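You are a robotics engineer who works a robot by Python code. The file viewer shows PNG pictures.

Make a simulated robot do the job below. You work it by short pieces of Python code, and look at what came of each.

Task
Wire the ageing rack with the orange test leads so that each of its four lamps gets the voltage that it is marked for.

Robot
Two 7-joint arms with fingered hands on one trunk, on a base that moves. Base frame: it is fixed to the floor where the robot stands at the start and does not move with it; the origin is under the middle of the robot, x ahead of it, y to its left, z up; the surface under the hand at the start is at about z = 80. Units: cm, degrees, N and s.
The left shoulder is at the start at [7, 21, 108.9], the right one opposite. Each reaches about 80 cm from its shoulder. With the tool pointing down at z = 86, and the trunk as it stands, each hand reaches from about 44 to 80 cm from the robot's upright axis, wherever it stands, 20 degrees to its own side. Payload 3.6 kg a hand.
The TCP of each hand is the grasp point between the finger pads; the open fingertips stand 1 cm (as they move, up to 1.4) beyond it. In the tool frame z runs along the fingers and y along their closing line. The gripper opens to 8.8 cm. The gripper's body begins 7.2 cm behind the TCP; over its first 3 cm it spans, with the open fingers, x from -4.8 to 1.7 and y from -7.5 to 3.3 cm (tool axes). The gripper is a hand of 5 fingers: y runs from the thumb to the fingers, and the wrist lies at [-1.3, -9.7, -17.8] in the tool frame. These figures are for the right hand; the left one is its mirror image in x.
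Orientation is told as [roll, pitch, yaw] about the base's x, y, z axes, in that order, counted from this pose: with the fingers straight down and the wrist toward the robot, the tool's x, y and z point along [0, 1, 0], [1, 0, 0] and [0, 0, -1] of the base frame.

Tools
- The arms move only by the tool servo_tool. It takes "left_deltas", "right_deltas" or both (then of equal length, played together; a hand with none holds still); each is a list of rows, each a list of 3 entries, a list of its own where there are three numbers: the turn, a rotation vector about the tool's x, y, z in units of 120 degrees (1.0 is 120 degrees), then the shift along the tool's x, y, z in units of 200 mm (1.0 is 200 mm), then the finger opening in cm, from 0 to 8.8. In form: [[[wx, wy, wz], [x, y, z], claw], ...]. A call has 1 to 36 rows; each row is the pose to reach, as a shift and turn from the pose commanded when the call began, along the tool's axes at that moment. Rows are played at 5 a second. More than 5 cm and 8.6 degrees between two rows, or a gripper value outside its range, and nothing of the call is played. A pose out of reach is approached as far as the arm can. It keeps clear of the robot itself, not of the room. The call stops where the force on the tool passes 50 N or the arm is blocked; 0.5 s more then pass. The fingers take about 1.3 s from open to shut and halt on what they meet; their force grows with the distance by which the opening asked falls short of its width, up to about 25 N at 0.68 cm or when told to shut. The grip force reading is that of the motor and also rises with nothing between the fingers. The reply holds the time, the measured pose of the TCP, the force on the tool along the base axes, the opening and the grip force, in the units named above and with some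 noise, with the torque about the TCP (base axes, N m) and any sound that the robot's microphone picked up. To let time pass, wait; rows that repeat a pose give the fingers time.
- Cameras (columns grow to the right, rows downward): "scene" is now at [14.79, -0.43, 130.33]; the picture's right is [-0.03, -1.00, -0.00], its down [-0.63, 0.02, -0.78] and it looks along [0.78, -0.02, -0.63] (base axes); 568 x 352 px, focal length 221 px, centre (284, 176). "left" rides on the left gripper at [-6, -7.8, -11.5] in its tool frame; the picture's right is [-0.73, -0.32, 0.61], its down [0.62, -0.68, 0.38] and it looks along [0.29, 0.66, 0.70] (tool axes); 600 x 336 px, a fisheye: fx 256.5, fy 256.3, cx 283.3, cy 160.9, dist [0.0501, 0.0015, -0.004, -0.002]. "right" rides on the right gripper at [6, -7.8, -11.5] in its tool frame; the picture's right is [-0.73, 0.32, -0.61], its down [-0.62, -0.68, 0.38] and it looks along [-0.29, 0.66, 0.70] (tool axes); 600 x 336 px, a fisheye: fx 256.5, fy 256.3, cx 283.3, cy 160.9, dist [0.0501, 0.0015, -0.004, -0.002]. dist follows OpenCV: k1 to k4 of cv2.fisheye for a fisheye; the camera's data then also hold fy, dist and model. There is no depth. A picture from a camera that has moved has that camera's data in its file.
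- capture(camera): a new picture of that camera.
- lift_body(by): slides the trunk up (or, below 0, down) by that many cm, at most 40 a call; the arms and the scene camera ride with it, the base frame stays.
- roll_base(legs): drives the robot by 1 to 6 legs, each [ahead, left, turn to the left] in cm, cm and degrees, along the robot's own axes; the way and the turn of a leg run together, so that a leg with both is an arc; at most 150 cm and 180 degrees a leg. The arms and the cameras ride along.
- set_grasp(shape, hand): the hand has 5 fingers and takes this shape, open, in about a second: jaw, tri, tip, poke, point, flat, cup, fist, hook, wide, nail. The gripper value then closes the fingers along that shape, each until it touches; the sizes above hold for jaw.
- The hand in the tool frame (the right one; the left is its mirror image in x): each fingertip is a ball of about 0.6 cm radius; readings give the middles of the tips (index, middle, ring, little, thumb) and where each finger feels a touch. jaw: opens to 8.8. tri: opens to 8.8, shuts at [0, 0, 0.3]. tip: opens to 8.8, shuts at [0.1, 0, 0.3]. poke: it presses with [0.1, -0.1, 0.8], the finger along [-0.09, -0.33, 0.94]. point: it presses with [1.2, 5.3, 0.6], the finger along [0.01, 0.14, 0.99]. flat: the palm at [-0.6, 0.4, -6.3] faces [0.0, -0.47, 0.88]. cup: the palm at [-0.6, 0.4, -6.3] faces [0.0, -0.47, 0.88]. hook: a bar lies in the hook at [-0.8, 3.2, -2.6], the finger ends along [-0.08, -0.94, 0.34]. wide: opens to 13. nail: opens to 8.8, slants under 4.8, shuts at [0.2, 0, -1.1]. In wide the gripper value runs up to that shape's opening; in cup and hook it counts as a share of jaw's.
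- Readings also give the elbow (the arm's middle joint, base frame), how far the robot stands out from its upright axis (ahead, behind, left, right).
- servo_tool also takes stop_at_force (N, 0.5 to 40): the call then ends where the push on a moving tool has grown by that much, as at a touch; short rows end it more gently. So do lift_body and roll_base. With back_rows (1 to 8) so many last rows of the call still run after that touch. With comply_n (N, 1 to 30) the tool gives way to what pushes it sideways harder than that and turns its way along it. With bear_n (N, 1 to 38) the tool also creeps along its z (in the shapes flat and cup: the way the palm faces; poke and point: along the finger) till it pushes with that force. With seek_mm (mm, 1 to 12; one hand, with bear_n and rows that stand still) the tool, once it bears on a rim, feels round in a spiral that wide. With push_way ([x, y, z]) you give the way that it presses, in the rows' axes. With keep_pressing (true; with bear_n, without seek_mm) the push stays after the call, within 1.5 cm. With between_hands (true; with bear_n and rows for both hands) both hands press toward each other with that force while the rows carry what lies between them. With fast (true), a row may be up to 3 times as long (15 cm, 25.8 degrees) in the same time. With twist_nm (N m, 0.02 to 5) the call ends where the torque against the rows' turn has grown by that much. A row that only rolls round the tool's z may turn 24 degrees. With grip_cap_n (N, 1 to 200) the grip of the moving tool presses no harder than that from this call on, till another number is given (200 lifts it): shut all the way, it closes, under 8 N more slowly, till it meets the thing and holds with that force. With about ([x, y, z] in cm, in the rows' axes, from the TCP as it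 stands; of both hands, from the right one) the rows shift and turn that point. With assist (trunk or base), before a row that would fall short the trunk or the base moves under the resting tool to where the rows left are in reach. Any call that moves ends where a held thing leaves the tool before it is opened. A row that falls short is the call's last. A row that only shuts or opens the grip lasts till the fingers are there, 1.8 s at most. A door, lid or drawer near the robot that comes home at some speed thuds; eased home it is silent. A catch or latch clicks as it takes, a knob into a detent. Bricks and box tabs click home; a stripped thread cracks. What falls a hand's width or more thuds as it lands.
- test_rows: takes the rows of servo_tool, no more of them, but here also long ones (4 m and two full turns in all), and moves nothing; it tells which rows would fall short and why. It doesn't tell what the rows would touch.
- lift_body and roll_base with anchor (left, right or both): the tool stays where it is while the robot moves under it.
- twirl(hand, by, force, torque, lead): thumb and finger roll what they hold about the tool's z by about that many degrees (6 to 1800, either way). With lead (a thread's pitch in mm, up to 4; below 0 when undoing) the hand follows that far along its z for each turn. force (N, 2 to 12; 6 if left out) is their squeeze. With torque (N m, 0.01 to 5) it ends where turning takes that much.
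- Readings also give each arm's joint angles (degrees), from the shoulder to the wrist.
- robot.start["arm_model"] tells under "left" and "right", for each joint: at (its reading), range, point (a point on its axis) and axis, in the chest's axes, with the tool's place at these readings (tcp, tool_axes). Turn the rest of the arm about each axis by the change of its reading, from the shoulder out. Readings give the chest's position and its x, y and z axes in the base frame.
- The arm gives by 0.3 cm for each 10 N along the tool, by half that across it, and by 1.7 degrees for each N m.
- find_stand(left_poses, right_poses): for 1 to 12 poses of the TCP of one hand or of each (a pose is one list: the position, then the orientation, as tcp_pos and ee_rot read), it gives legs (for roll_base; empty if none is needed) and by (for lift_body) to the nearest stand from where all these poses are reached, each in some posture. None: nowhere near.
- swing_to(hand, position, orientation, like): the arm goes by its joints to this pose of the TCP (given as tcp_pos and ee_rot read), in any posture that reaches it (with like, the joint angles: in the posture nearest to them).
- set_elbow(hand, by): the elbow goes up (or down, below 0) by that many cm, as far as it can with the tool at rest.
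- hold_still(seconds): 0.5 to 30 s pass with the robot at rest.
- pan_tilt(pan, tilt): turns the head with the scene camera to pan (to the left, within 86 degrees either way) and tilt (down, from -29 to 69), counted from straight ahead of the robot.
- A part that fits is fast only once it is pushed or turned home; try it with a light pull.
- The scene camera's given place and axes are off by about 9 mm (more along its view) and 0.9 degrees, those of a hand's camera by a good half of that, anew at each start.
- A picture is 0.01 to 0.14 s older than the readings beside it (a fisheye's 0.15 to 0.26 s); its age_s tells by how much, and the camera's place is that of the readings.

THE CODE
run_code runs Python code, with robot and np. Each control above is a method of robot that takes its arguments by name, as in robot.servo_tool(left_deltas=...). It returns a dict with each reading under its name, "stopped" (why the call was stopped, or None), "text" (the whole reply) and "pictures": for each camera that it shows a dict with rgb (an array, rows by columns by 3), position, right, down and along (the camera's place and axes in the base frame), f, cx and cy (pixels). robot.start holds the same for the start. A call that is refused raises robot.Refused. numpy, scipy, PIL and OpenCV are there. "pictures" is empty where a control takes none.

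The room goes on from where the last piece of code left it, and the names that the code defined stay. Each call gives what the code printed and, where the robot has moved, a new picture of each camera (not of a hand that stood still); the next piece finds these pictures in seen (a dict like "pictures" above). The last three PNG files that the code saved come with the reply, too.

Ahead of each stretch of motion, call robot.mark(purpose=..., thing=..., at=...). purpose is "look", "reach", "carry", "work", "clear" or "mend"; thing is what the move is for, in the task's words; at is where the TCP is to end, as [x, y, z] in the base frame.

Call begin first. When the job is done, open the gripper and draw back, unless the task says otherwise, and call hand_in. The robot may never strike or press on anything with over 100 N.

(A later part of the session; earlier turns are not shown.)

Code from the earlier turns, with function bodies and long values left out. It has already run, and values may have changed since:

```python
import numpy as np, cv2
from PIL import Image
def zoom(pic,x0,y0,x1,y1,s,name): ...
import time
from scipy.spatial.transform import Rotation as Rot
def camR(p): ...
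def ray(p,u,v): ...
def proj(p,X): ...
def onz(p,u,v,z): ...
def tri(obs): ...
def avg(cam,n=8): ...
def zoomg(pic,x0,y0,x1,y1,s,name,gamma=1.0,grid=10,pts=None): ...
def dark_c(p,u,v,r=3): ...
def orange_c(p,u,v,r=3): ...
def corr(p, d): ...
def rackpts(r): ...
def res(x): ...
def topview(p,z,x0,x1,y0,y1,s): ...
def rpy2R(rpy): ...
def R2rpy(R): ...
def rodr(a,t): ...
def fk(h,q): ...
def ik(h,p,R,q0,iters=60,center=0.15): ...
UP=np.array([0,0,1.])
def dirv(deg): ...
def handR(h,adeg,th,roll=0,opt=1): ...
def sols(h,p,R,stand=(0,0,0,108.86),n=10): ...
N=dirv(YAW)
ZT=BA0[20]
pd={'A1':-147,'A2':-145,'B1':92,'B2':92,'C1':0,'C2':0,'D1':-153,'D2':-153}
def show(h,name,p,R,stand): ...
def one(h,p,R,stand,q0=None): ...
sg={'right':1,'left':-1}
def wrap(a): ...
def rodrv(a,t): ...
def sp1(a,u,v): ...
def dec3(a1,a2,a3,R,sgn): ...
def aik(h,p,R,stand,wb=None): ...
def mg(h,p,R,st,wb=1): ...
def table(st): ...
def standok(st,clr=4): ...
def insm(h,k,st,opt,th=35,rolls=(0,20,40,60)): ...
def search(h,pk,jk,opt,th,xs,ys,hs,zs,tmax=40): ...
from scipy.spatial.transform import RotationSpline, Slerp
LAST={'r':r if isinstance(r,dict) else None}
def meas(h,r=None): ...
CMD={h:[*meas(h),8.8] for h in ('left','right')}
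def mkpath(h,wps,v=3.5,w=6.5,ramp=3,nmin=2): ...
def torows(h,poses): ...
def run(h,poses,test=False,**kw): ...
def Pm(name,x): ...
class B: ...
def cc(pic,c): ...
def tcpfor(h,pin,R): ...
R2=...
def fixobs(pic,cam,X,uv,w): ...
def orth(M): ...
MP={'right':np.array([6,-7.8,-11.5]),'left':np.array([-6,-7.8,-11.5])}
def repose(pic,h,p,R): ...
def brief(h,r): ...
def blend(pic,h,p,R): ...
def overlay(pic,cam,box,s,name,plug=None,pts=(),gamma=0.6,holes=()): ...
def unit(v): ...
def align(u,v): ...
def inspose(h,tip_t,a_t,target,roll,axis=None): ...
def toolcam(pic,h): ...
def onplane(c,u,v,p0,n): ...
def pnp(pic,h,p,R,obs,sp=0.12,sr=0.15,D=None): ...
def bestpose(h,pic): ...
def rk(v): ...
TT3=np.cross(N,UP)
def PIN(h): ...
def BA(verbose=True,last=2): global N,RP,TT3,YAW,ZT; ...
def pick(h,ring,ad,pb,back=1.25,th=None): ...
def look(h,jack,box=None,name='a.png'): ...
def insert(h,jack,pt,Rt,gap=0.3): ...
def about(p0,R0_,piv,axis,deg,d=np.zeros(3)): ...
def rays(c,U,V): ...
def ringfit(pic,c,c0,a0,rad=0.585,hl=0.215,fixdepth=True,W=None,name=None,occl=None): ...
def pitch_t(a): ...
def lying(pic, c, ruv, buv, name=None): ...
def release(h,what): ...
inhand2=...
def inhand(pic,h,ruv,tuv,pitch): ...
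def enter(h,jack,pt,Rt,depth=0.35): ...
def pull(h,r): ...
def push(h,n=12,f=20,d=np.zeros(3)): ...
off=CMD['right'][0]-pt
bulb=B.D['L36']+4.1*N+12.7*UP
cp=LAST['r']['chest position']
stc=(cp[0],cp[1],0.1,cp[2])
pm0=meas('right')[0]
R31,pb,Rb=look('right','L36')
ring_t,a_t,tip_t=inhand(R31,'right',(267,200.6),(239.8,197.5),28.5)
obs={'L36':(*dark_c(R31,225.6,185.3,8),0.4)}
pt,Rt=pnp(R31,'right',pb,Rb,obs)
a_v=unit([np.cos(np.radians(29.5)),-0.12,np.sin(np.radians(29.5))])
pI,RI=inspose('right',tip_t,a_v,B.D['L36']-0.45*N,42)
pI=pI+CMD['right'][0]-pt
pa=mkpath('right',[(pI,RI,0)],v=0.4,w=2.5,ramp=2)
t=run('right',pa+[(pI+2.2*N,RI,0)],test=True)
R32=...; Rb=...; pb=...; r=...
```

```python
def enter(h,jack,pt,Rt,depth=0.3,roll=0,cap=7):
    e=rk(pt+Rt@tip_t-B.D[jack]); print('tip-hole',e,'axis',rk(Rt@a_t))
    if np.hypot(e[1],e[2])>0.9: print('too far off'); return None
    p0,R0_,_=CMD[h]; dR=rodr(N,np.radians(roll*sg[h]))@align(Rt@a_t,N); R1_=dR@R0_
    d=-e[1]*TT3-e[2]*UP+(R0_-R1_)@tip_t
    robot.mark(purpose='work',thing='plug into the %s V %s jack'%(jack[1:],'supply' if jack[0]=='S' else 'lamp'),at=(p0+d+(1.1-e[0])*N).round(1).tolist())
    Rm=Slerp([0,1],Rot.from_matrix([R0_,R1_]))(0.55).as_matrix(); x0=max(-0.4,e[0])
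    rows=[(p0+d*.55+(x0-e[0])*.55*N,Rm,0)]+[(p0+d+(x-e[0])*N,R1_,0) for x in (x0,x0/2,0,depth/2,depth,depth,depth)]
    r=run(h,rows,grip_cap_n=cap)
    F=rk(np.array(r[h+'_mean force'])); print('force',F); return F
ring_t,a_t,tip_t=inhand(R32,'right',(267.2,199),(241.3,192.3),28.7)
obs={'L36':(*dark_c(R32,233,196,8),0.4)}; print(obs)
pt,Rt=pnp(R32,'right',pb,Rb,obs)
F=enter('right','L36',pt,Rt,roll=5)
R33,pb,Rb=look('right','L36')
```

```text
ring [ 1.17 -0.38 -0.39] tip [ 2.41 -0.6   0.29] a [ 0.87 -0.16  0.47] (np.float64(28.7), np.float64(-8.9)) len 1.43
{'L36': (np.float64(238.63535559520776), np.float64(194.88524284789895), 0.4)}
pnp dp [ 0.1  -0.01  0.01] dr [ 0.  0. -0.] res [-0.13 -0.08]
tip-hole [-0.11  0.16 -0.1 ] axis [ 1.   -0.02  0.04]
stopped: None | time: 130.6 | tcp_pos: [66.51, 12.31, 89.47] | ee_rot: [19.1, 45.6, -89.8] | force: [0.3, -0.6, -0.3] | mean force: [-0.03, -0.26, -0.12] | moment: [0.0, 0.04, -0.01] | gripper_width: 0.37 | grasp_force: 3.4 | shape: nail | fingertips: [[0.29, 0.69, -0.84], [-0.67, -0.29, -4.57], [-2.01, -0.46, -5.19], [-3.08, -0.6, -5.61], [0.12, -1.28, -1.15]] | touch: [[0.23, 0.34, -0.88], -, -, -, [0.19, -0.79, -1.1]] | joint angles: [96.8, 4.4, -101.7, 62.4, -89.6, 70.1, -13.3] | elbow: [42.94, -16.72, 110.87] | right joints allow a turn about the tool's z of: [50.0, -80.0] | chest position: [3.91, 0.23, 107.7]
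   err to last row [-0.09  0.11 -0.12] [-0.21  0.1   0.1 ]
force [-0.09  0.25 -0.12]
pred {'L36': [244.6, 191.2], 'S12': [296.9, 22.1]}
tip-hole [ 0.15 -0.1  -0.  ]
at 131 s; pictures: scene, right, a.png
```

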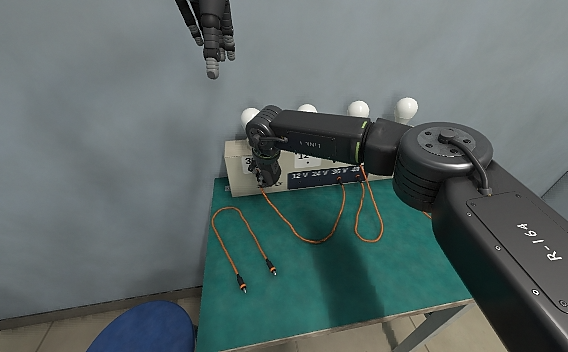

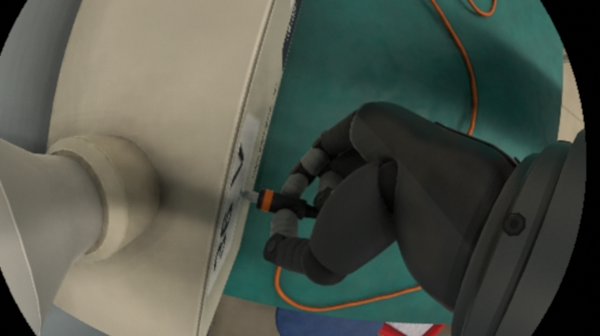

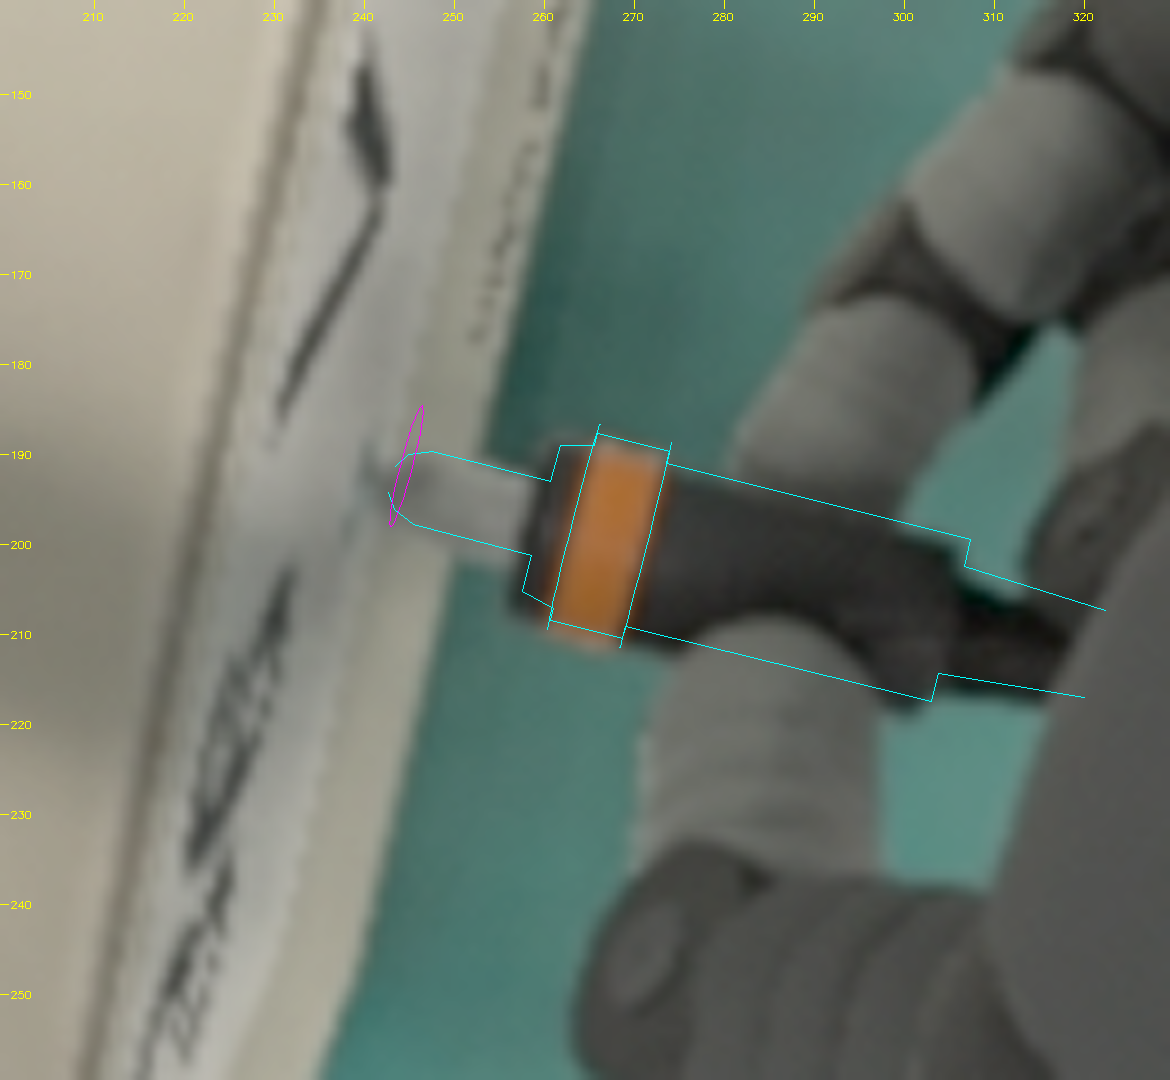

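```python
ring_t,a_t,tip_t=inhand(R33,'right',(267.2,199.8),(241.2,193),28.7)
obs={'L36':(239.7,194.3,0.5)}
pt,Rt=pnp(R33,'right',pb,Rb,obs)
e=rk(pt+Rt@tip_t-B.D['L36']); cam=pt+Rt@MP['right']+(1.35-e[0])*N; print('cam-bulb at end',rk(cam-bulb),np.linalg.norm(cam-bulb))
a_t=Rt.T@N
F=enter('right','L36',pt,Rt,depth=0.38,roll=3)
R34,pb,Rb=look('right','L36')
```

```text
ring [ 1.15 -0.42 -0.4 ] tip [ 2.4  -0.64  0.28] a [ 0.87 -0.15  0.47] (np.float64(28.7), np.float64(-8.8)) len 1.44
pnp dp [-0.15 -0.24 -0.08] dr [ 0.01  0.   -0.02] res [ 0.47 -0.29]
cam-bulb at end [-4.05  3.67  0.98] 5.553931285784422
tip-hole [-0.06  0.07 -0.05] axis [ 1.  0. -0.]
stopped: None | time: 132.8 | tcp_pos: [66.84, 12.57, 89.57] | ee_rot: [18.0, 48.5, -90.7] | force: [-4.1, -2.1, -0.5] | mean force: [-3.53, -0.8, -0.2] | moment: [0.0, -0.04, -0.03] | gripper_width: 0.44 | grasp_force: 6.9 | shape: nail | fingertips: [[0.56, 0.62, -1.02], [-0.67, -0.19, -4.92], [-2.1, -0.42, -5.45], [-3.13, -0.52, -5.9], [0.13, -1.23, -1.04]] | touch: [[0.44, 0.26, -1.04], -, -, -, [0.22, -0.77, -1.08]] | joint angles: [95.8, 5.0, -100.4, 61.4, -88.6, 68.6, -14.6] | elbow: [42.95, -17.43, 110.51] | right joints allow a turn about the tool's z of: [40.0, -80.0] | chest position: [3.89, 0.36, 107.75]
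   err to last row [-0.17  0.16 -0.1 ] [-0.22  0.14  0.01]
force [-3.62 -0.04 -0.2 ]
pred {'L36': [251.4, 192.0], 'S12': [302.6, 15.4]}
tip-hole [ 0.5  -0.18  0.06]
at 133 s; pictures: scene, right, a.png
```

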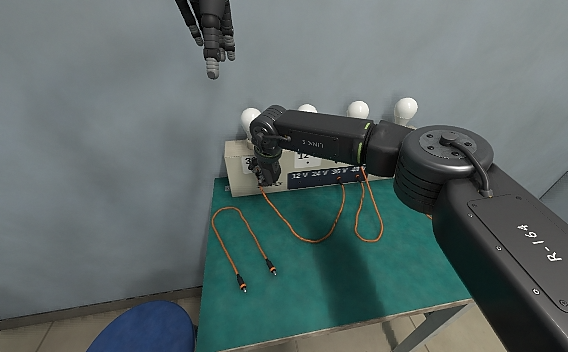

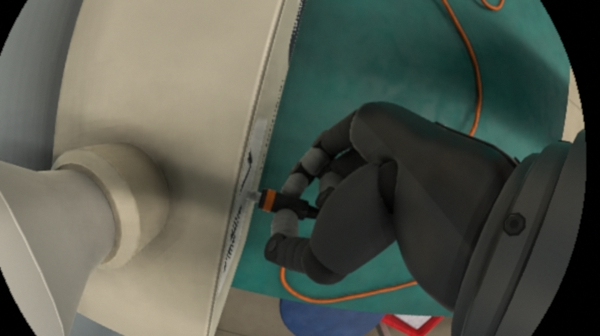

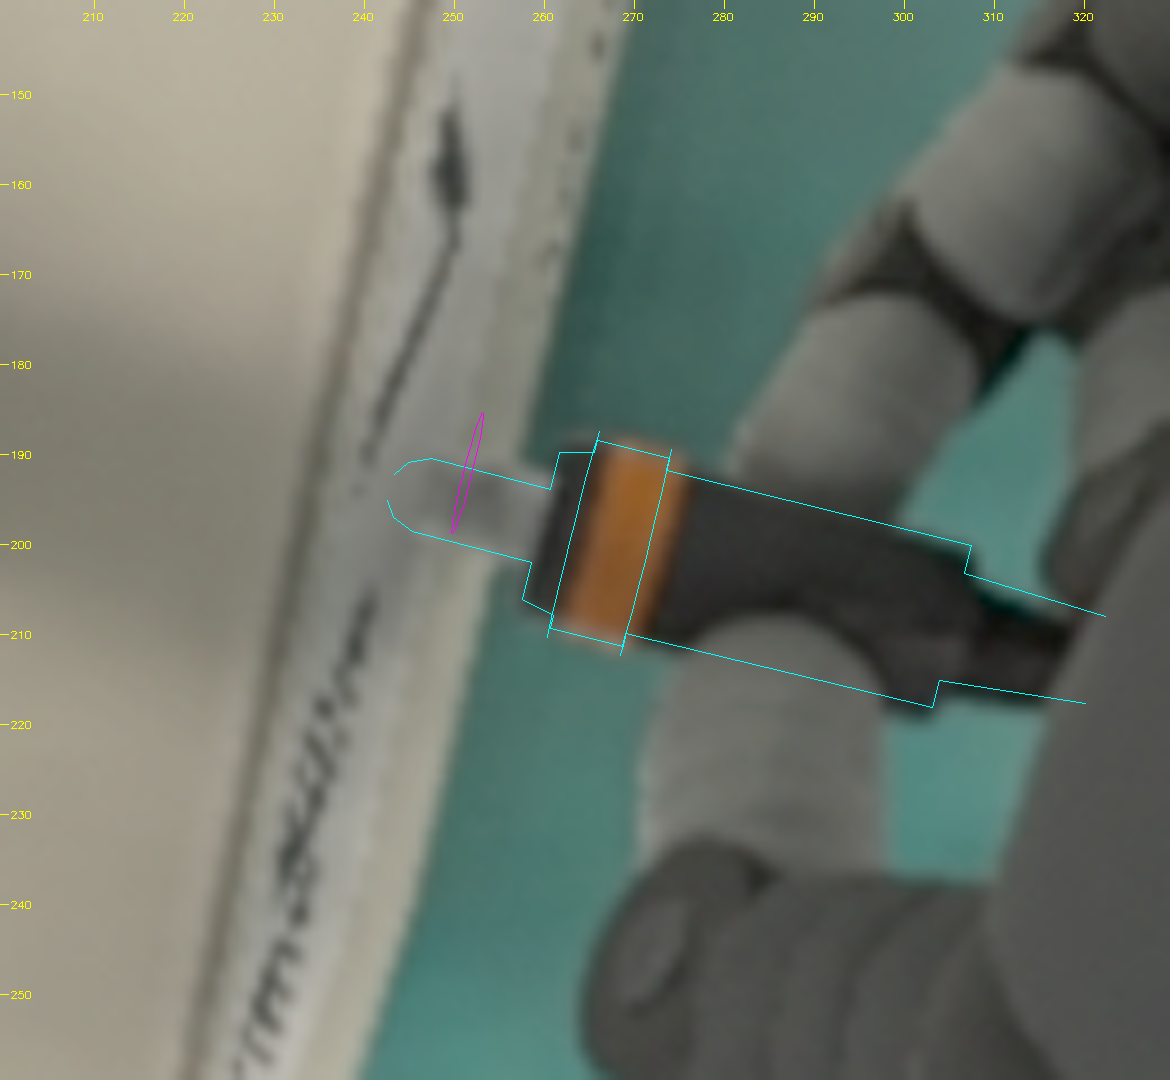

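```python
def push(h,n=12,f=20,d=np.zeros(3)):
    p0,R0_,_=CMD[h]; ps=meas(h)[0]
    r=run(h,[(p0+d,R0_,0)]*n,bear_n=f,push_way=(R0_.T@N).tolist(),grip_cap_n=25)
    print('went',rk(meas(h)[0]-ps),'force',rk(np.array(r[h+'_force']))); return r
def pull(h,r):
    F=-rk(np.array(r[h+'_force']))[0]; b=float(np.clip(0.045*F+0.22,0.2,1.1))
    p0,R0_,_=CMD[h]
    r=run(h,[(p0-0.35*b*N,R0_,0),(p0-0.7*b*N,R0_,0)]+[(p0-b*N,R0_,0)]*3); F=rk(np.array(r[h+'_mean force'])); print('pull',b,F); return F
r=push('right',n=11,f=19)
if 'snap' in r['text']: pull('right',r)
R35,pb,Rb=look('right','L36')
```

```text
stopped: None | time: 135.2 | tcp_pos: [67.77, 12.65, 89.56] | ee_rot: [18.0, 48.5, -90.7] | force: [-13.9, -3.6, 0.5] | mean force: [-8.56, -2.08, -0.62] | moment: [0.05, -0.09, -0.1] | gripper_width: 0.34 | grasp_force: 25.0 | shape: nail | fingertips: [[0.28, 0.56, -1.0], [-0.67, -0.19, -4.92], [-2.11, -0.34, -5.39], [-3.13, -0.52, -5.9], [-0.12, -1.05, -1.2]] | touch: [[0.29, 0.36, -1.07], -, -, -, [-0.02, -0.67, -1.1]] | joint angles: [95.0, 2.9, -99.9, 56.1, -87.9, 68.9, -17.9] | elbow: [42.94, -16.12, 110.08] | right joints allow a turn about the tool's z of: [30.0, -80.0] | chest position: [3.53, 0.18, 107.78] | heard: snap
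   err to last row [ 0.76  0.24 -0.11] [-0.22  0.14  0.01]
went [ 0.92  0.14 -0.01] force [-14.36   0.29   0.5 ]
stopped: None | time: 136.8 | tcp_pos: [67.5, 12.61, 89.62] | ee_rot: [18.0, 48.5, -90.7] | force: [2.9, 0.0, -0.3] | mean force: [1.57, 0.03, -0.64] | moment: [0.01, 0.0, 0.0] | gripper_width: 0.32 | grasp_force: 11.4 | shape: nail | fingertips: [[0.28, 0.56, -1.0], [-0.67, -0.21, -5.0], [-2.14, -0.35, -5.53], [-3.05, -0.45, -6.05], [0.1, -1.12, -1.09]] | touch: [[0.3, 0.33, -0.96], -, -, -, [0.18, -0.81, -1.11]] | joint angles: [95.6, 4.0, -100.0, 58.9, -88.2, 68.9, -16.2] | elbow: [42.87, -16.88, 110.31] | right joints allow a turn about the tool's z of: [40.0, -80.0] | chest position: [3.98, 0.33, 107.8]
   err to last row [0.57 0.16 0.06] [0. 0. 0.]
pull 0.8660102448114797 [ 1.53  0.33 -0.64]
pred {'L36': [259.1, 194.8], 'S12': [307.4, 17.3]}
tip-hole [ 0.93 -0.13  0.07]
at 137 s; pictures: scene, right, a.png
```

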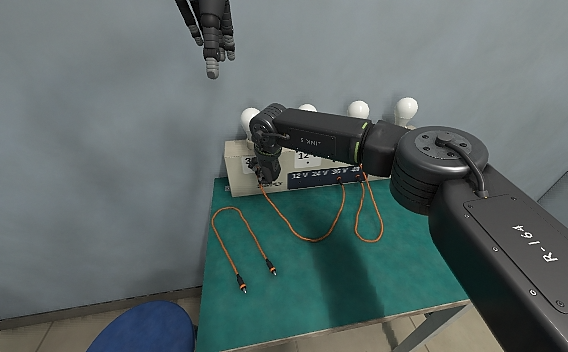

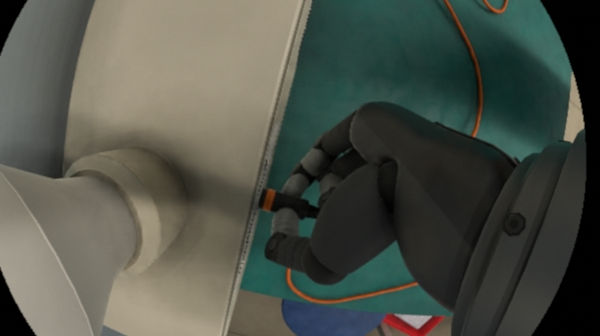

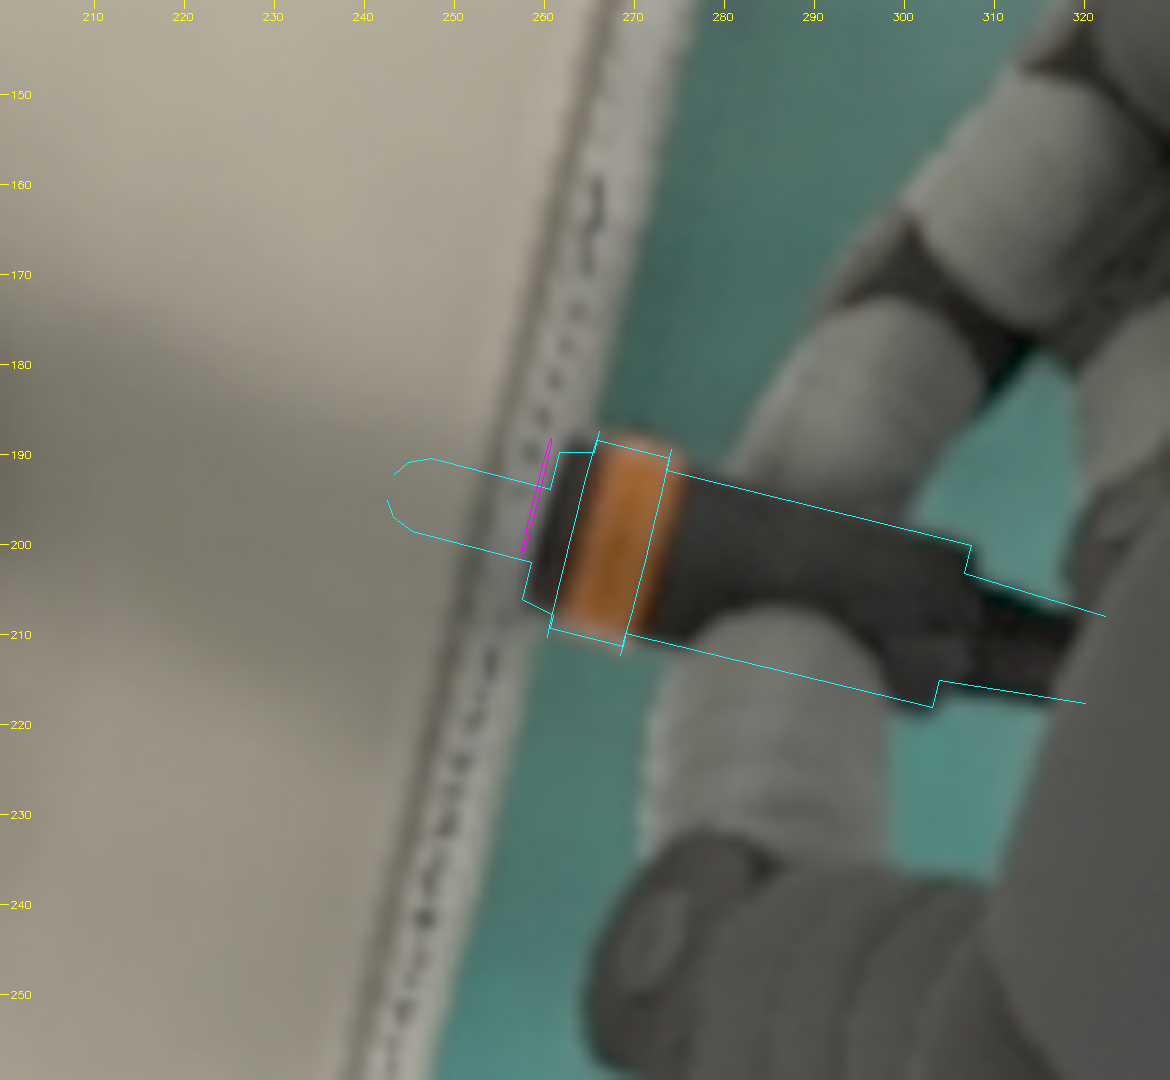

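```python
S36v=avg('scene',4); sc=cc(S36v,'S')
Image.fromarray(topview(sc,ZT+.3,25,90,-60,30,13)).save('a.png')
def mirror(v): return np.array([-v[0],v[1],v[2]])
tipL=mirror([2.4,-0.55,0.32]); aL=unit(mirror([0.865,-0.11,0.49]))
PSI=np.radians(np.arange(0,360,6.))
def mg2(h,p,R,st):
    s=aik(h,p,R,st,1)
    return -99 if s is None else min(s[0],s[1][3]-30)
pkp={k:(tcpfor('left',np.r_[(B.D[k]-1.25*dirv(pd[k]))[:2],80.7],handR('left',pd[k],32)),handR('left',pd[k],32)) for k in ('A1','A2','D1','D2')}
inp={(k,ro):inspose('left',tipL,aL,B.D[k]+1.4*N,ro) for k in ('S12','L12','S24','L24') for ro in (25,35,45,55)}
def evalst(st,pk,jk,rolls=(25,35,45,55)):
    m={k:round(mg2('left',*pkp[k],st)) for k in pk}
    if min(m.values())<6: return None
    for k in jk:
        v=[min(mg2('left',*inp[k,ro],st),mg2('left',inp[k,ro][0]-4*N,inp[k,ro][1],st)) for ro in rolls]; m[k]=[round(x) for x in v]
    return min([v if np.isscalar(v) else max(v[:3]) for v in m.values()]),m
t0=time.time(); out=[]
for x_ in (8,11,14,17):
  for y_ in (-32,-27,-22,-17):
    for hd in (-20,-12,-5,3,10):
      if not standok((x_,y_,hd)): continue
      for z_ in (108,116,124,132):
        e=evalst((x_,y_,hd,z_),('A1','A2','D1','D2'),('S12','L12','S24','L24'))
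        if e: out.append((e[0],(x_,y_,hd,z_),e[1]))
out.sort(key=lambda o:-o[0]); print(time.time()-t0)
for o in out[:10]: print(o)
```

```text
27.707335233688354
(18, (17, -27, -20, 132), {'A1': 18, 'A2': 24, 'D1': 48, 'D2': 30, 'S12': [20, 22, 25, 25], 'L12': [12, 18, 17, 19], 'S24': [17, 24, 28, 30], 'L24': [13, 18, 24, 30]})
(16, (17, -27, -12, 132), {'A1': 20, 'A2': 28, 'D1': 40, 'D2': 18, 'S12': [18, 20, 20, 23], 'L12': [14, 15, 16, 18], 'S24': [17, 21, 23, 24], 'L24': [8, 17, 22, 27]})
(14, (14, -27, -20, 132), {'A1': 16, 'A2': 25, 'D1': 42, 'D2': 21, 'S12': [18, 20, 19, 25], 'L12': [14, 14, 13, 16], 'S24': [18, 21, 23, 24], 'L24': [9, 16, 22, 28]})
(14, (14, -22, -12, 124), {'A1': 16, 'A2': 30, 'D1': 38, 'D2': 20, 'S12': [12, 17, 17, 17], 'L12': [8, 14, 14, 13], 'S24': [14, 20, 19, 21], 'L24': [-4, 6, 14, 21]})
(12, (11, -22, -20, 124), {'A1': 12, 'A2': 20, 'D1': 47, 'D2': 24, 'S12': [14, 15, 15, 15], 'L12': [7, 12, 12, 11], 'S24': [14, 17, 18, 20], 'L24': [-2, 7, 14, 20]})
(12, (17, -32, -20, 116), {'A1': 12, 'A2': 19, 'D1': 30, 'D2': 43, 'S12': [12, 15, 19, 16], 'L12': [9, 14, 15, 17], 'S24': [6, 9, 12, 15], 'L24': [9, 12, 17, 22]})
(12, (17, -27, -5, 124), {'A1': 21, 'A2': 29, 'D1': 39, 'D2': 25, 'S12': [13, 13, 12, 15], 'L12': [10, 12, 11, 10], 'S24': [12, 18, 17, 18], 'L24': [4, 11, 18, 23]})
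(11, (11, -27, -20, 116), {'A1': 15, 'A2': 11, 'D1': 47, 'D2': 48, 'S12': [9, 10, 13, 17], 'L12': [5, 9, 11, 16], 'S24': [9, 8, 11, 11], 'L24': [4, 9, 14, 19]})
(11, (14, -27, -20, 116), {'A1': 17, 'A2': 15, 'D1': 41, 'D2': 49, 'S12': [6, 10, 13, 15], 'L12': [5, 7, 11, 14], 'S24': [8, 12, 12, 12], 'L24': [8, 13, 19, 25]})
(11, (17, -32, -12, 132), {'A1': 11, 'A2': 20, 'D1': 47, 'D2': 30, 'S12': [15, 15, 21, 27], 'L12': [11, 10, 12, 17], 'S24': [16, 18, 18, 23], 'L24': [13, 18, 23, 27]})
at 137 s; pictures: a.png
```

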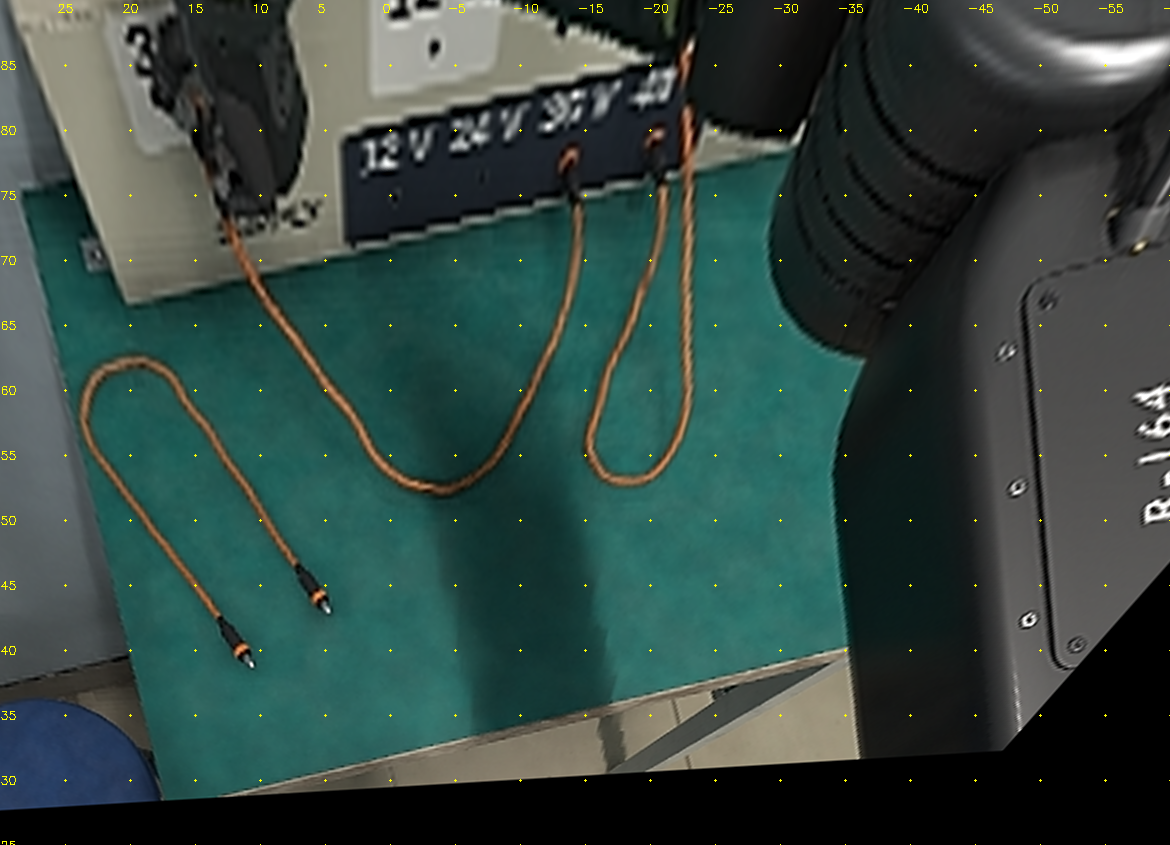

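```python
release('right','plug in the 36 V lamp jack')
p0,R0_,_=CMD['right']; u=rodr(N,np.radians(45))@UP
park=np.array([47,-38,106.]); Rp=handR('right',50,20,10)
robot.mark(purpose='clear',thing='right hand away from the rack',at=park.tolist())
pa=mkpath('right',[(p0-2.3*N+2.6*u,R0_,2.4),(p0-7*N+9*u+2*UP,handR('right',18,28,40),2.4),(park,Rp,2.4)],v=3.8,w=6.5)
t=run('right',pa,test=True)
if 'short' not in t['text']:
    r=run('right',pa); print(r['stands out'],r['left_tcp_pos'])
    S37=avg('scene',4); zoomg(S37,190,80,480,352,4,'a.png',0.7,20)
```

```text
stopped: None | time: 138.7 | tcp_pos: [67.53, 12.62, 89.58] | ee_rot: [18.0, 48.5, -90.7] | force: [-1.3, 0.0, -0.1] | mean force: [0.11, -0.21, 0.07] | moment: [0.01, 0.02, -0.02] | gripper_width: 2.33 | grasp_force: 0.0 | shape: nail | fingertips: [[0.13, 1.79, -0.99], [-0.71, -0.27, -4.03], [-2.17, -0.62, -4.71], [-2.98, -0.69, -5.35], [0.2, -1.77, -1.22]] | joint angles: [95.5, 3.9, -100.0, 58.6, -88.2, 68.8, -16.3] | elbow: [43.01, -16.66, 110.0] | right joints allow a turn about the tool's z of: [40.0, -80.0] | chest position: [3.94, 0.33, 107.8]
   err to last row [0.51 0.15 0.02] [0. 0. 0.]
18 rows: right hand would fall short: row 15, 16, 17, 18 (row 15: joint 1, 3, 6 at its end (1 is at the shoulder); short by 3.8 cm and 3.0 degrees; another posture of the arm reaches the last pose; with assist the robot looks for a place from which the rows are in reach)
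right fingertips at the last pose, as now bent (base frame): [[48.4, -39.5, 106.3], [45.9, -39.9, 109.1], [44.7, -40.9, 109.3], [44.0, -41.7, 109.6], [45.6, -37.3, 107.1]]
at 139 s; pictures: scene, right
```

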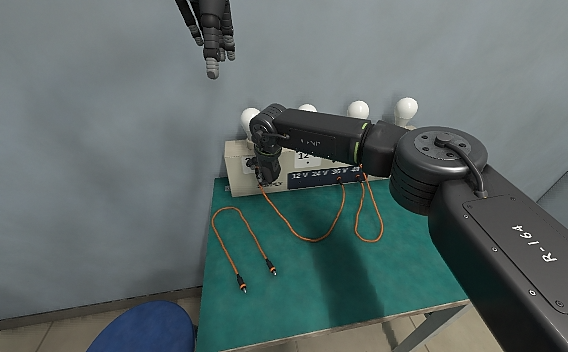

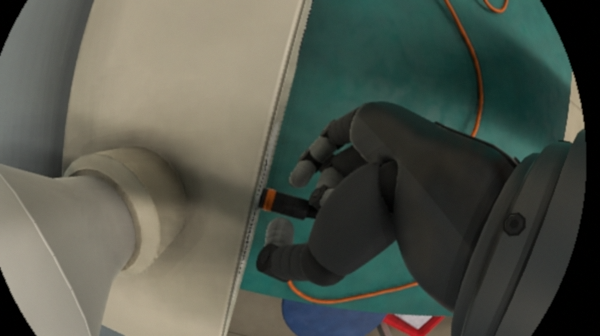

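```python
def fkw(h,q,r=None):
    r=r or LAST['r']; Rc=np.array(r['chest axes']).T; c=np.array(r['chest position']); p,R,pts,_=fk(h,q); return c+Rc@p,orth(Rc@R),pts@Rc.T+c
best=None
for qp in ([70,50,-85,95,-88,35,-30],[60,55,-75,95,-88,30,-40],[80,55,-95,95,-90,35,-30],[65,60,-80,90,-90,20,-40]):
    pk_,Rp,pts=fkw('right',qp)
    pa=mkpath('right',[(p0-2.3*N+2.6*u,R0_,2.4),(p0-6*N+9*u+1*UP,handR('right',16,30,45),2.4),(pk_,Rp,2.4)],v=4,w=6.5)
    t=robot.test_rows(right_deltas=torows('right',pa)); print(qp,pk_,R2rpy(Rp),pts[3],pts[5],len(pa),t['text'].split('\n')[0])
    if best is None and 'short' not in t['text'] and pk_[2]>97: best=(pa,pk_)
if best:
    robot.mark(purpose='clear',thing='right hand away from the rack',at=best[1].round(1).tolist())
    r=run('right',best[0]); print(r['stands out'],r['left_tcp_pos'])
    S37=avg('scene',4); zoomg(S37,190,80,480,352,4,'a.png',0.7,20)
```

```text
[70, 50, -85, 95, -88, 35, -30] [63.85 -4.7  83.94] [ 47.26  81.3  -64.38] [ 35.07 -39.65 100.58] [ 55.44 -19.33  95.21] 12 every row is in reach
[60, 55, -75, 95, -88, 30, -40] [65.05 -9.1  84.06] [ 88.01  77.52 -26.48] [ 32.16 -41.8   98.56] [ 54.68 -23.84  93.39] 12 every row is in reach
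[80, 55, -95, 95, -90, 35, -30] [ 65.85 -10.71  84.83] [ 48.53  72.06 -65.99] [ 34.16 -41.56 104.14] [ 55.9  -23.16  97.39] 11 every row is in reach
[65, 60, -80, 90, -90, 20, -40] [ 70.14 -17.23  86.55] [ 97.43  68.02 -27.76] [ 31.06 -43.52 100.79] [ 55.88 -29.47  94.21] 13 every row is in reach
at 139 s; pictures: scene
```

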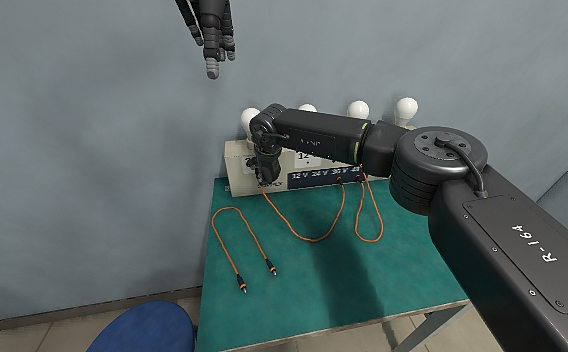

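```python
best=None
for pk_,Rp in (([55,-38,101],handR('right',45,45,50)),([57,-38,100],handR('right',40,45,55)),([58,-36,99],handR('right',50,40,40))):
    pk_=np.array(pk_,float)
    pa=mkpath('right',[(p0-2.3*N+2.6*u,R0_,2.4),(p0-6*N+9*u+1*UP,handR('right',16,31,47),2.4),(pk_,Rp,2.4)],v=4,w=6.5)
    t=robot.test_rows(right_deltas=torows('right',pa)); print(pk_,aik('right',pk_,Rp,(3.93,.23,4.9,107.7),1),len(pa),t['text'].split('\n')[0])
    if 'short' not in t['text']: best=(pa,pk_); break
if best:
    robot.mark(purpose='clear',thing='right hand away from the rack',at=best[1].round(1).tolist())
    r=run('right',best[0]); print(r['stands out'],r['left_tcp_pos'])
    S37=avg('scene',4); zoomg(S37,190,80,480,352,4,'a.png',0.7,20)
```

```text
[ 55. -38. 101.] (np.float64(4.75329234490232), array([ 153.63,   25.92,  142.25,   90.12,   38.27,   59.68, -164.29]), array([ 27.65, -33.78, 130.79])) 16 every row is in reach
stopped: None | time: 143.1 | tcp_pos: [55.09, -37.94, 100.61] | ee_rot: [45.1, 50.1, -44.7] | force: [0.5, -0.5, -0.2] | moment: [0.0, -0.02, 0.02] | gripper_width: 2.33 | grasp_force: 0.1 | shape: nail | fingertips: [[0.13, 1.79, -0.99], [-0.71, -0.27, -4.03], [-2.17, -0.62, -4.71], [-2.92, -0.71, -5.22], [0.2, -1.77, -1.22]] | joint angles: [102.5, 88.1, -88.6, 90.6, -66.5, 77.8, -95.2] | elbow: [18.71, -50.09, 108.84] | right joints allow a turn about the tool's z of: [0.0, -60.0] | chest position: [3.75, 0.04, 107.81]
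   err to last row [ 0.09  0.06 -0.39] [0.12 0.03 0.22]
[53.3, 26.7, 39.5, 59.0] [49.62, 11.36, 121.9]
at 143 s; pictures: scene, right, a.png
```

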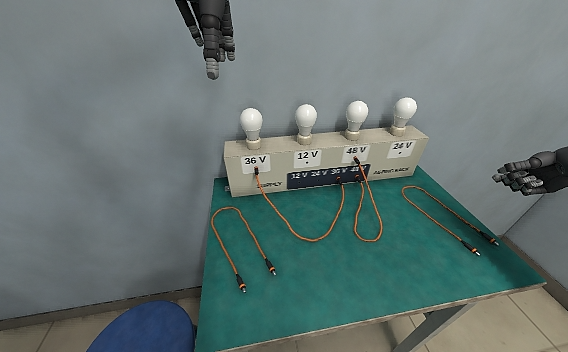

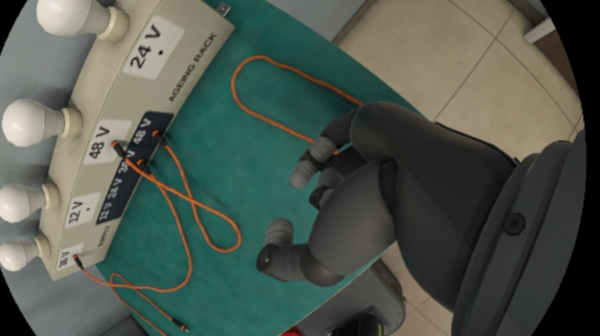

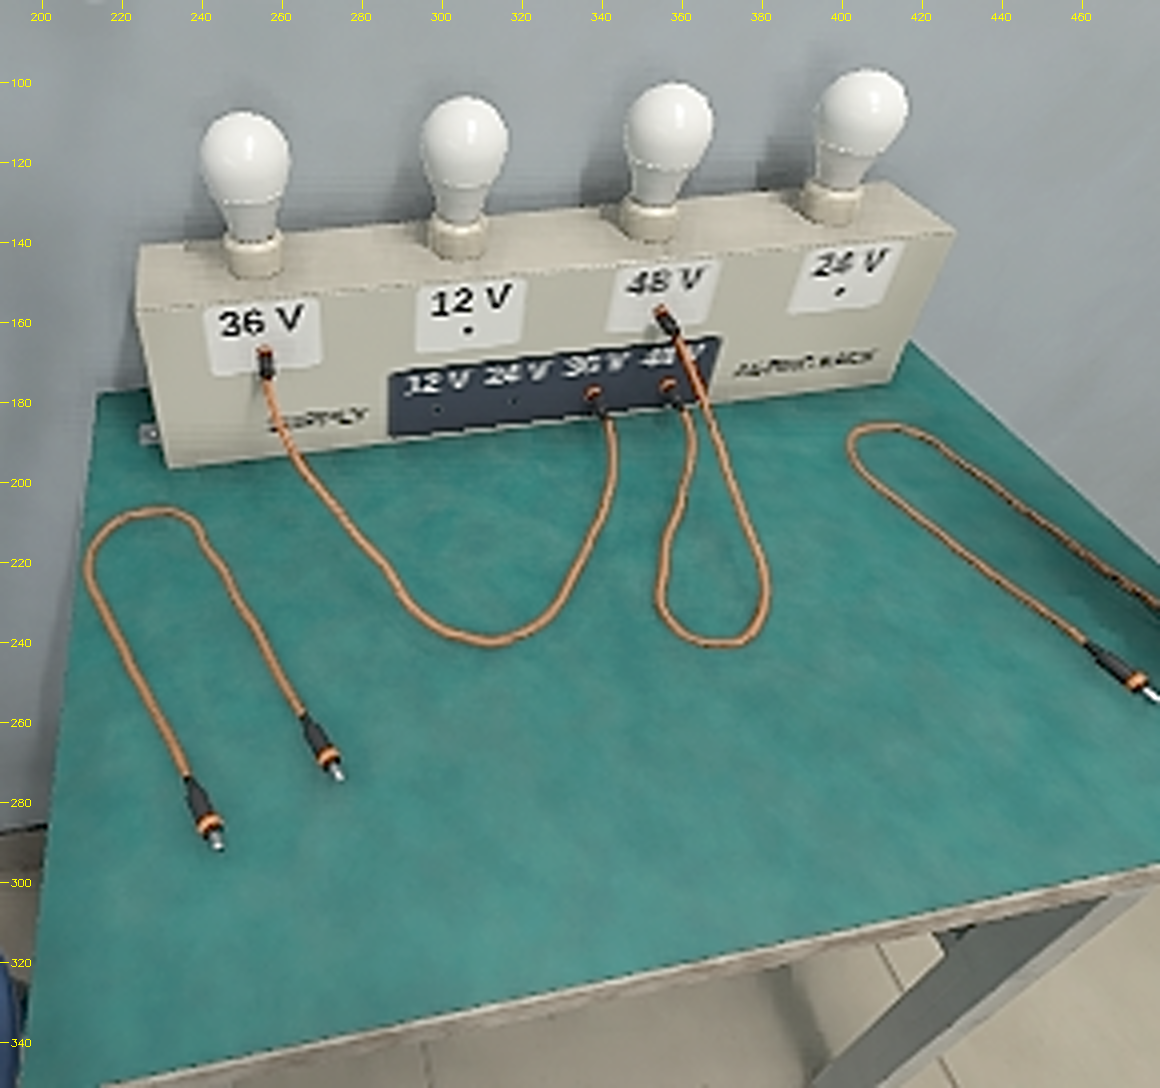

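```python
R37=avg('right',3); L37=avg('left',3)
Image.fromarray(np.hstack([topview(cc(R37,'R'),0,-60,130,-190,40,3),topview(cc(R2,'R'),0,-60,130,-190,40,3)])).save('a.png')
Image.fromarray(np.hstack([topview(cc(S37,'S'),0,-20,130,-170,80,3),topview(cc(L37,'L'),0,-20,130,-170,80,3)])).save('b.png')
zoomg(R37,270,200,520,336,5,'c.png',0.6,20)
```

```text
at 143 s; pictures: a.png, b.png, c.png
```

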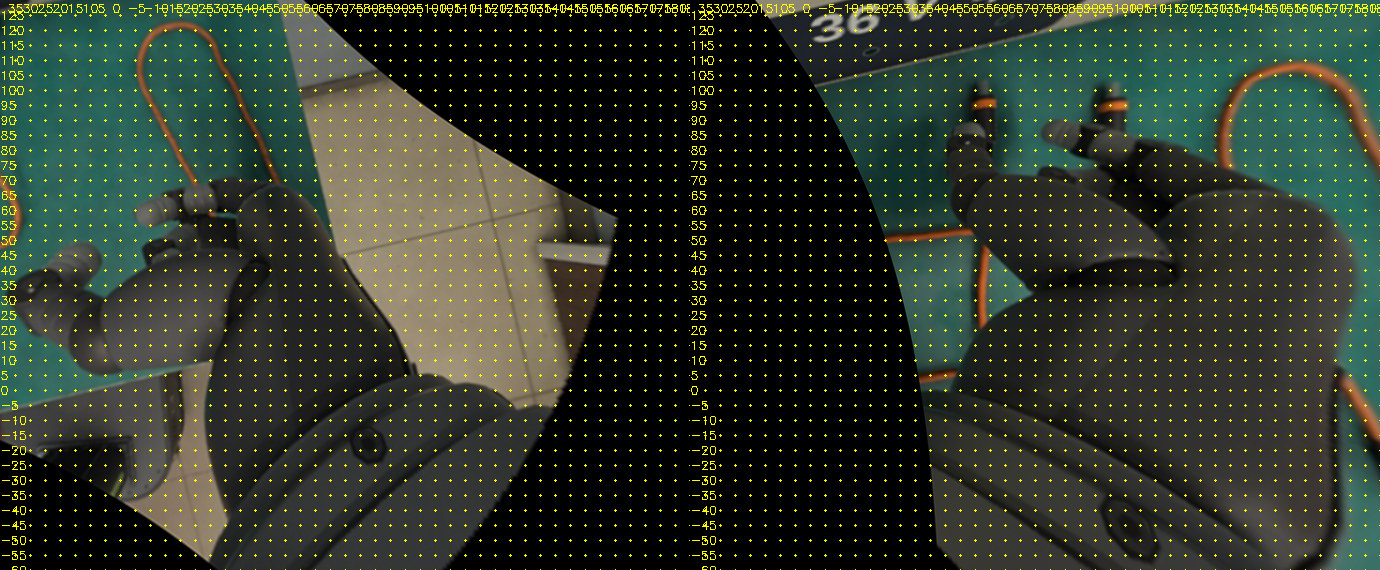

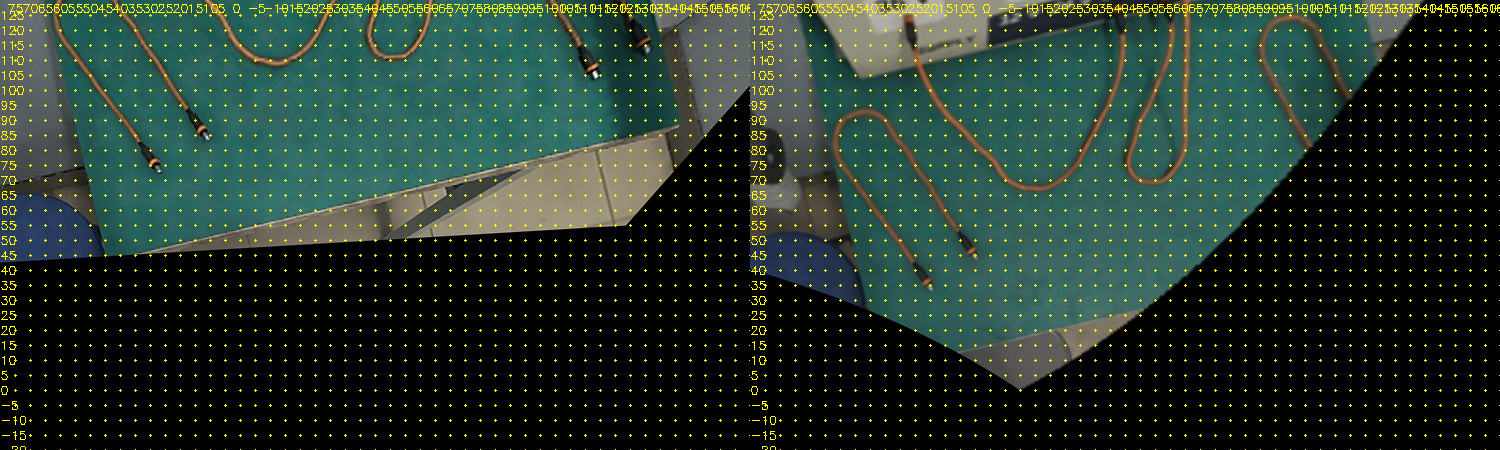

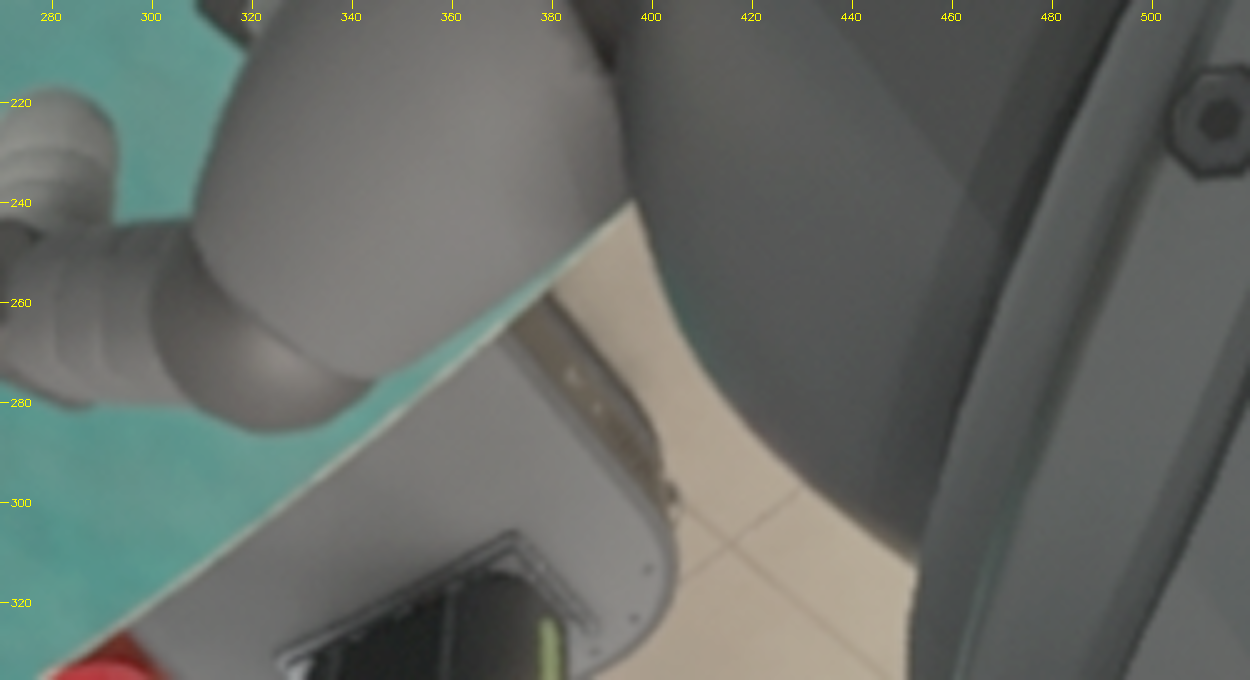

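```python
def legto(a,b):
    d=np.array(b[:2])-a[:2]; dt=b[2]-a[2]; m=np.radians(a[2]+dt/2); k=np.sinc(np.radians(dt)/2/np.pi)
    v=rodr(UP,-m)[:2,:2]@d/k; return [round(float(v[0]),2),round(float(v[1]),2),round(float(dt),2)]
def simclr(a,legs):
    a=np.array(a,float); out=[]
    for l in legs:
        for i in range(40):
            a[2]+=l[2]/80; a[:2]+=rodr(UP,np.radians(a[2]))[:2,:2]@np.array(l[:2])/40; a[2]+=l[2]/80
            Rb_=rodr(UP,np.radians(a[2]))[:2,:2]
            out.append([np.linalg.norm(np.clip(np.abs(Rb_.T@(np.array(q)-a[:2]))-np.array([25,23])+8,0,None))-8 for q in ((34.5,12.5),(48,-47))])
    return a,np.min(out,0),out[0]
a0=np.array(LAST['r']['robot x, y, heading'],float); w1=np.array([4.5,-17,-4.]); w2=np.array([16.5,-26.5,-16.])
legs=[legto(a0,w1),legto(w1,w2)]; print(legs,simclr(a0,legs))
print(evalst((16.8,-26.5,-16,131),('A1','A2','D1','D2'),('S12','L12','S24','L24')))
robot.mark(purpose='reach',thing='plug of the orange test lead for 24 V',at=pkp['D2'][0].round(1).tolist())
r=robot.lift_body(by=23); LAST['r']=r; print(r['stopped'],r['chest position'])
r=robot.roll_base(legs=legs); LAST['r']=r; print(r['text'])
for h in ('left','right'): CMD[h][:2]=meas(h)
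r=robot.set_grasp(shape='nail',hand='left'); LAST['r']=r; CMD['left'][2]=8.8
```

```text
[[0.84, -17.23, -8.9], [13.49, -7.29, -12.0]] (array([ 16.5, -26.5, -16. ]), array([ 6.08, 10.93]), [np.float64(6.847231829633344), np.float64(34.33634928723237)])
(17, {'A1': 20, 'A2': 27, 'D1': 45, 'D2': 26, 'S12': [18, 19, 22, 23], 'L12': [11, 17, 16, 15], 'S24': [15, 23, 26, 28], 'L24': [13, 17, 24, 30]})
None [3.87, 0.09, 130.78]
time: 149.9
left_tcp_pos: [63.6, -32.16, 144.75]
left_ee_rot: [0.2, 0.1, -16.0]
left_force: [-0.3, 0.6, 0.2]
left_moment: [-0.01, 0.01, -0.01]
left_gripper_width: 8.78
left_grasp_force: 0.0
left_shape: jaw
left_fingertips: [[-0.5, 4.93, 0.23], [0.94, 5.04, 0.27], [2.29, 4.96, -0.03], [3.59, 4.79, -1.58], [0.02, -4.99, 0.1]]
left_joint angles: [150.8, 27.0, -109.1, 92.9, 110.9, -81.7, 60.7]
left_elbow: [46.52, -0.95, 155.09]
right_tcp_pos: [50.94, -80.23, 123.67]
right_ee_rot: [45.7, 49.8, -65.4]
right_force: [0.7, 0.2, 0.4]
right_moment: [0.0, -0.01, -0.01]
right_gripper_width: 2.33
right_grasp_force: 0.1
right_shape: nail
right_fingertips: [[0.13, 1.79, -0.99], [-0.71, -0.27, -4.03], [-2.17, -0.62, -4.71], [-2.92, -0.71, -5.22], [0.2, -1.77, -1.22]]
right_joint angles: [109.6, 88.4, -95.8, 91.0, -66.2, 77.3, -95.3]
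right_elbow: [12.81, -78.86, 131.46]
trunk travel left (down, up): [-84.3, 9.7]
robot x, y, heading: [16.73, -26.67, -15.9]
stands out: [53.1, 26.7, 39.6, 59.0]
chest position: [16.85, -26.51, 130.74]
chest axes: [[0.9618, -0.2737, -0.0011], [0.2737, 0.9618, 0.0007], [0.0008, -0.001, 1.0]]
head pan, tilt: [-1.7, 39.0]
at 151 s; pictures: scene, right, left
```

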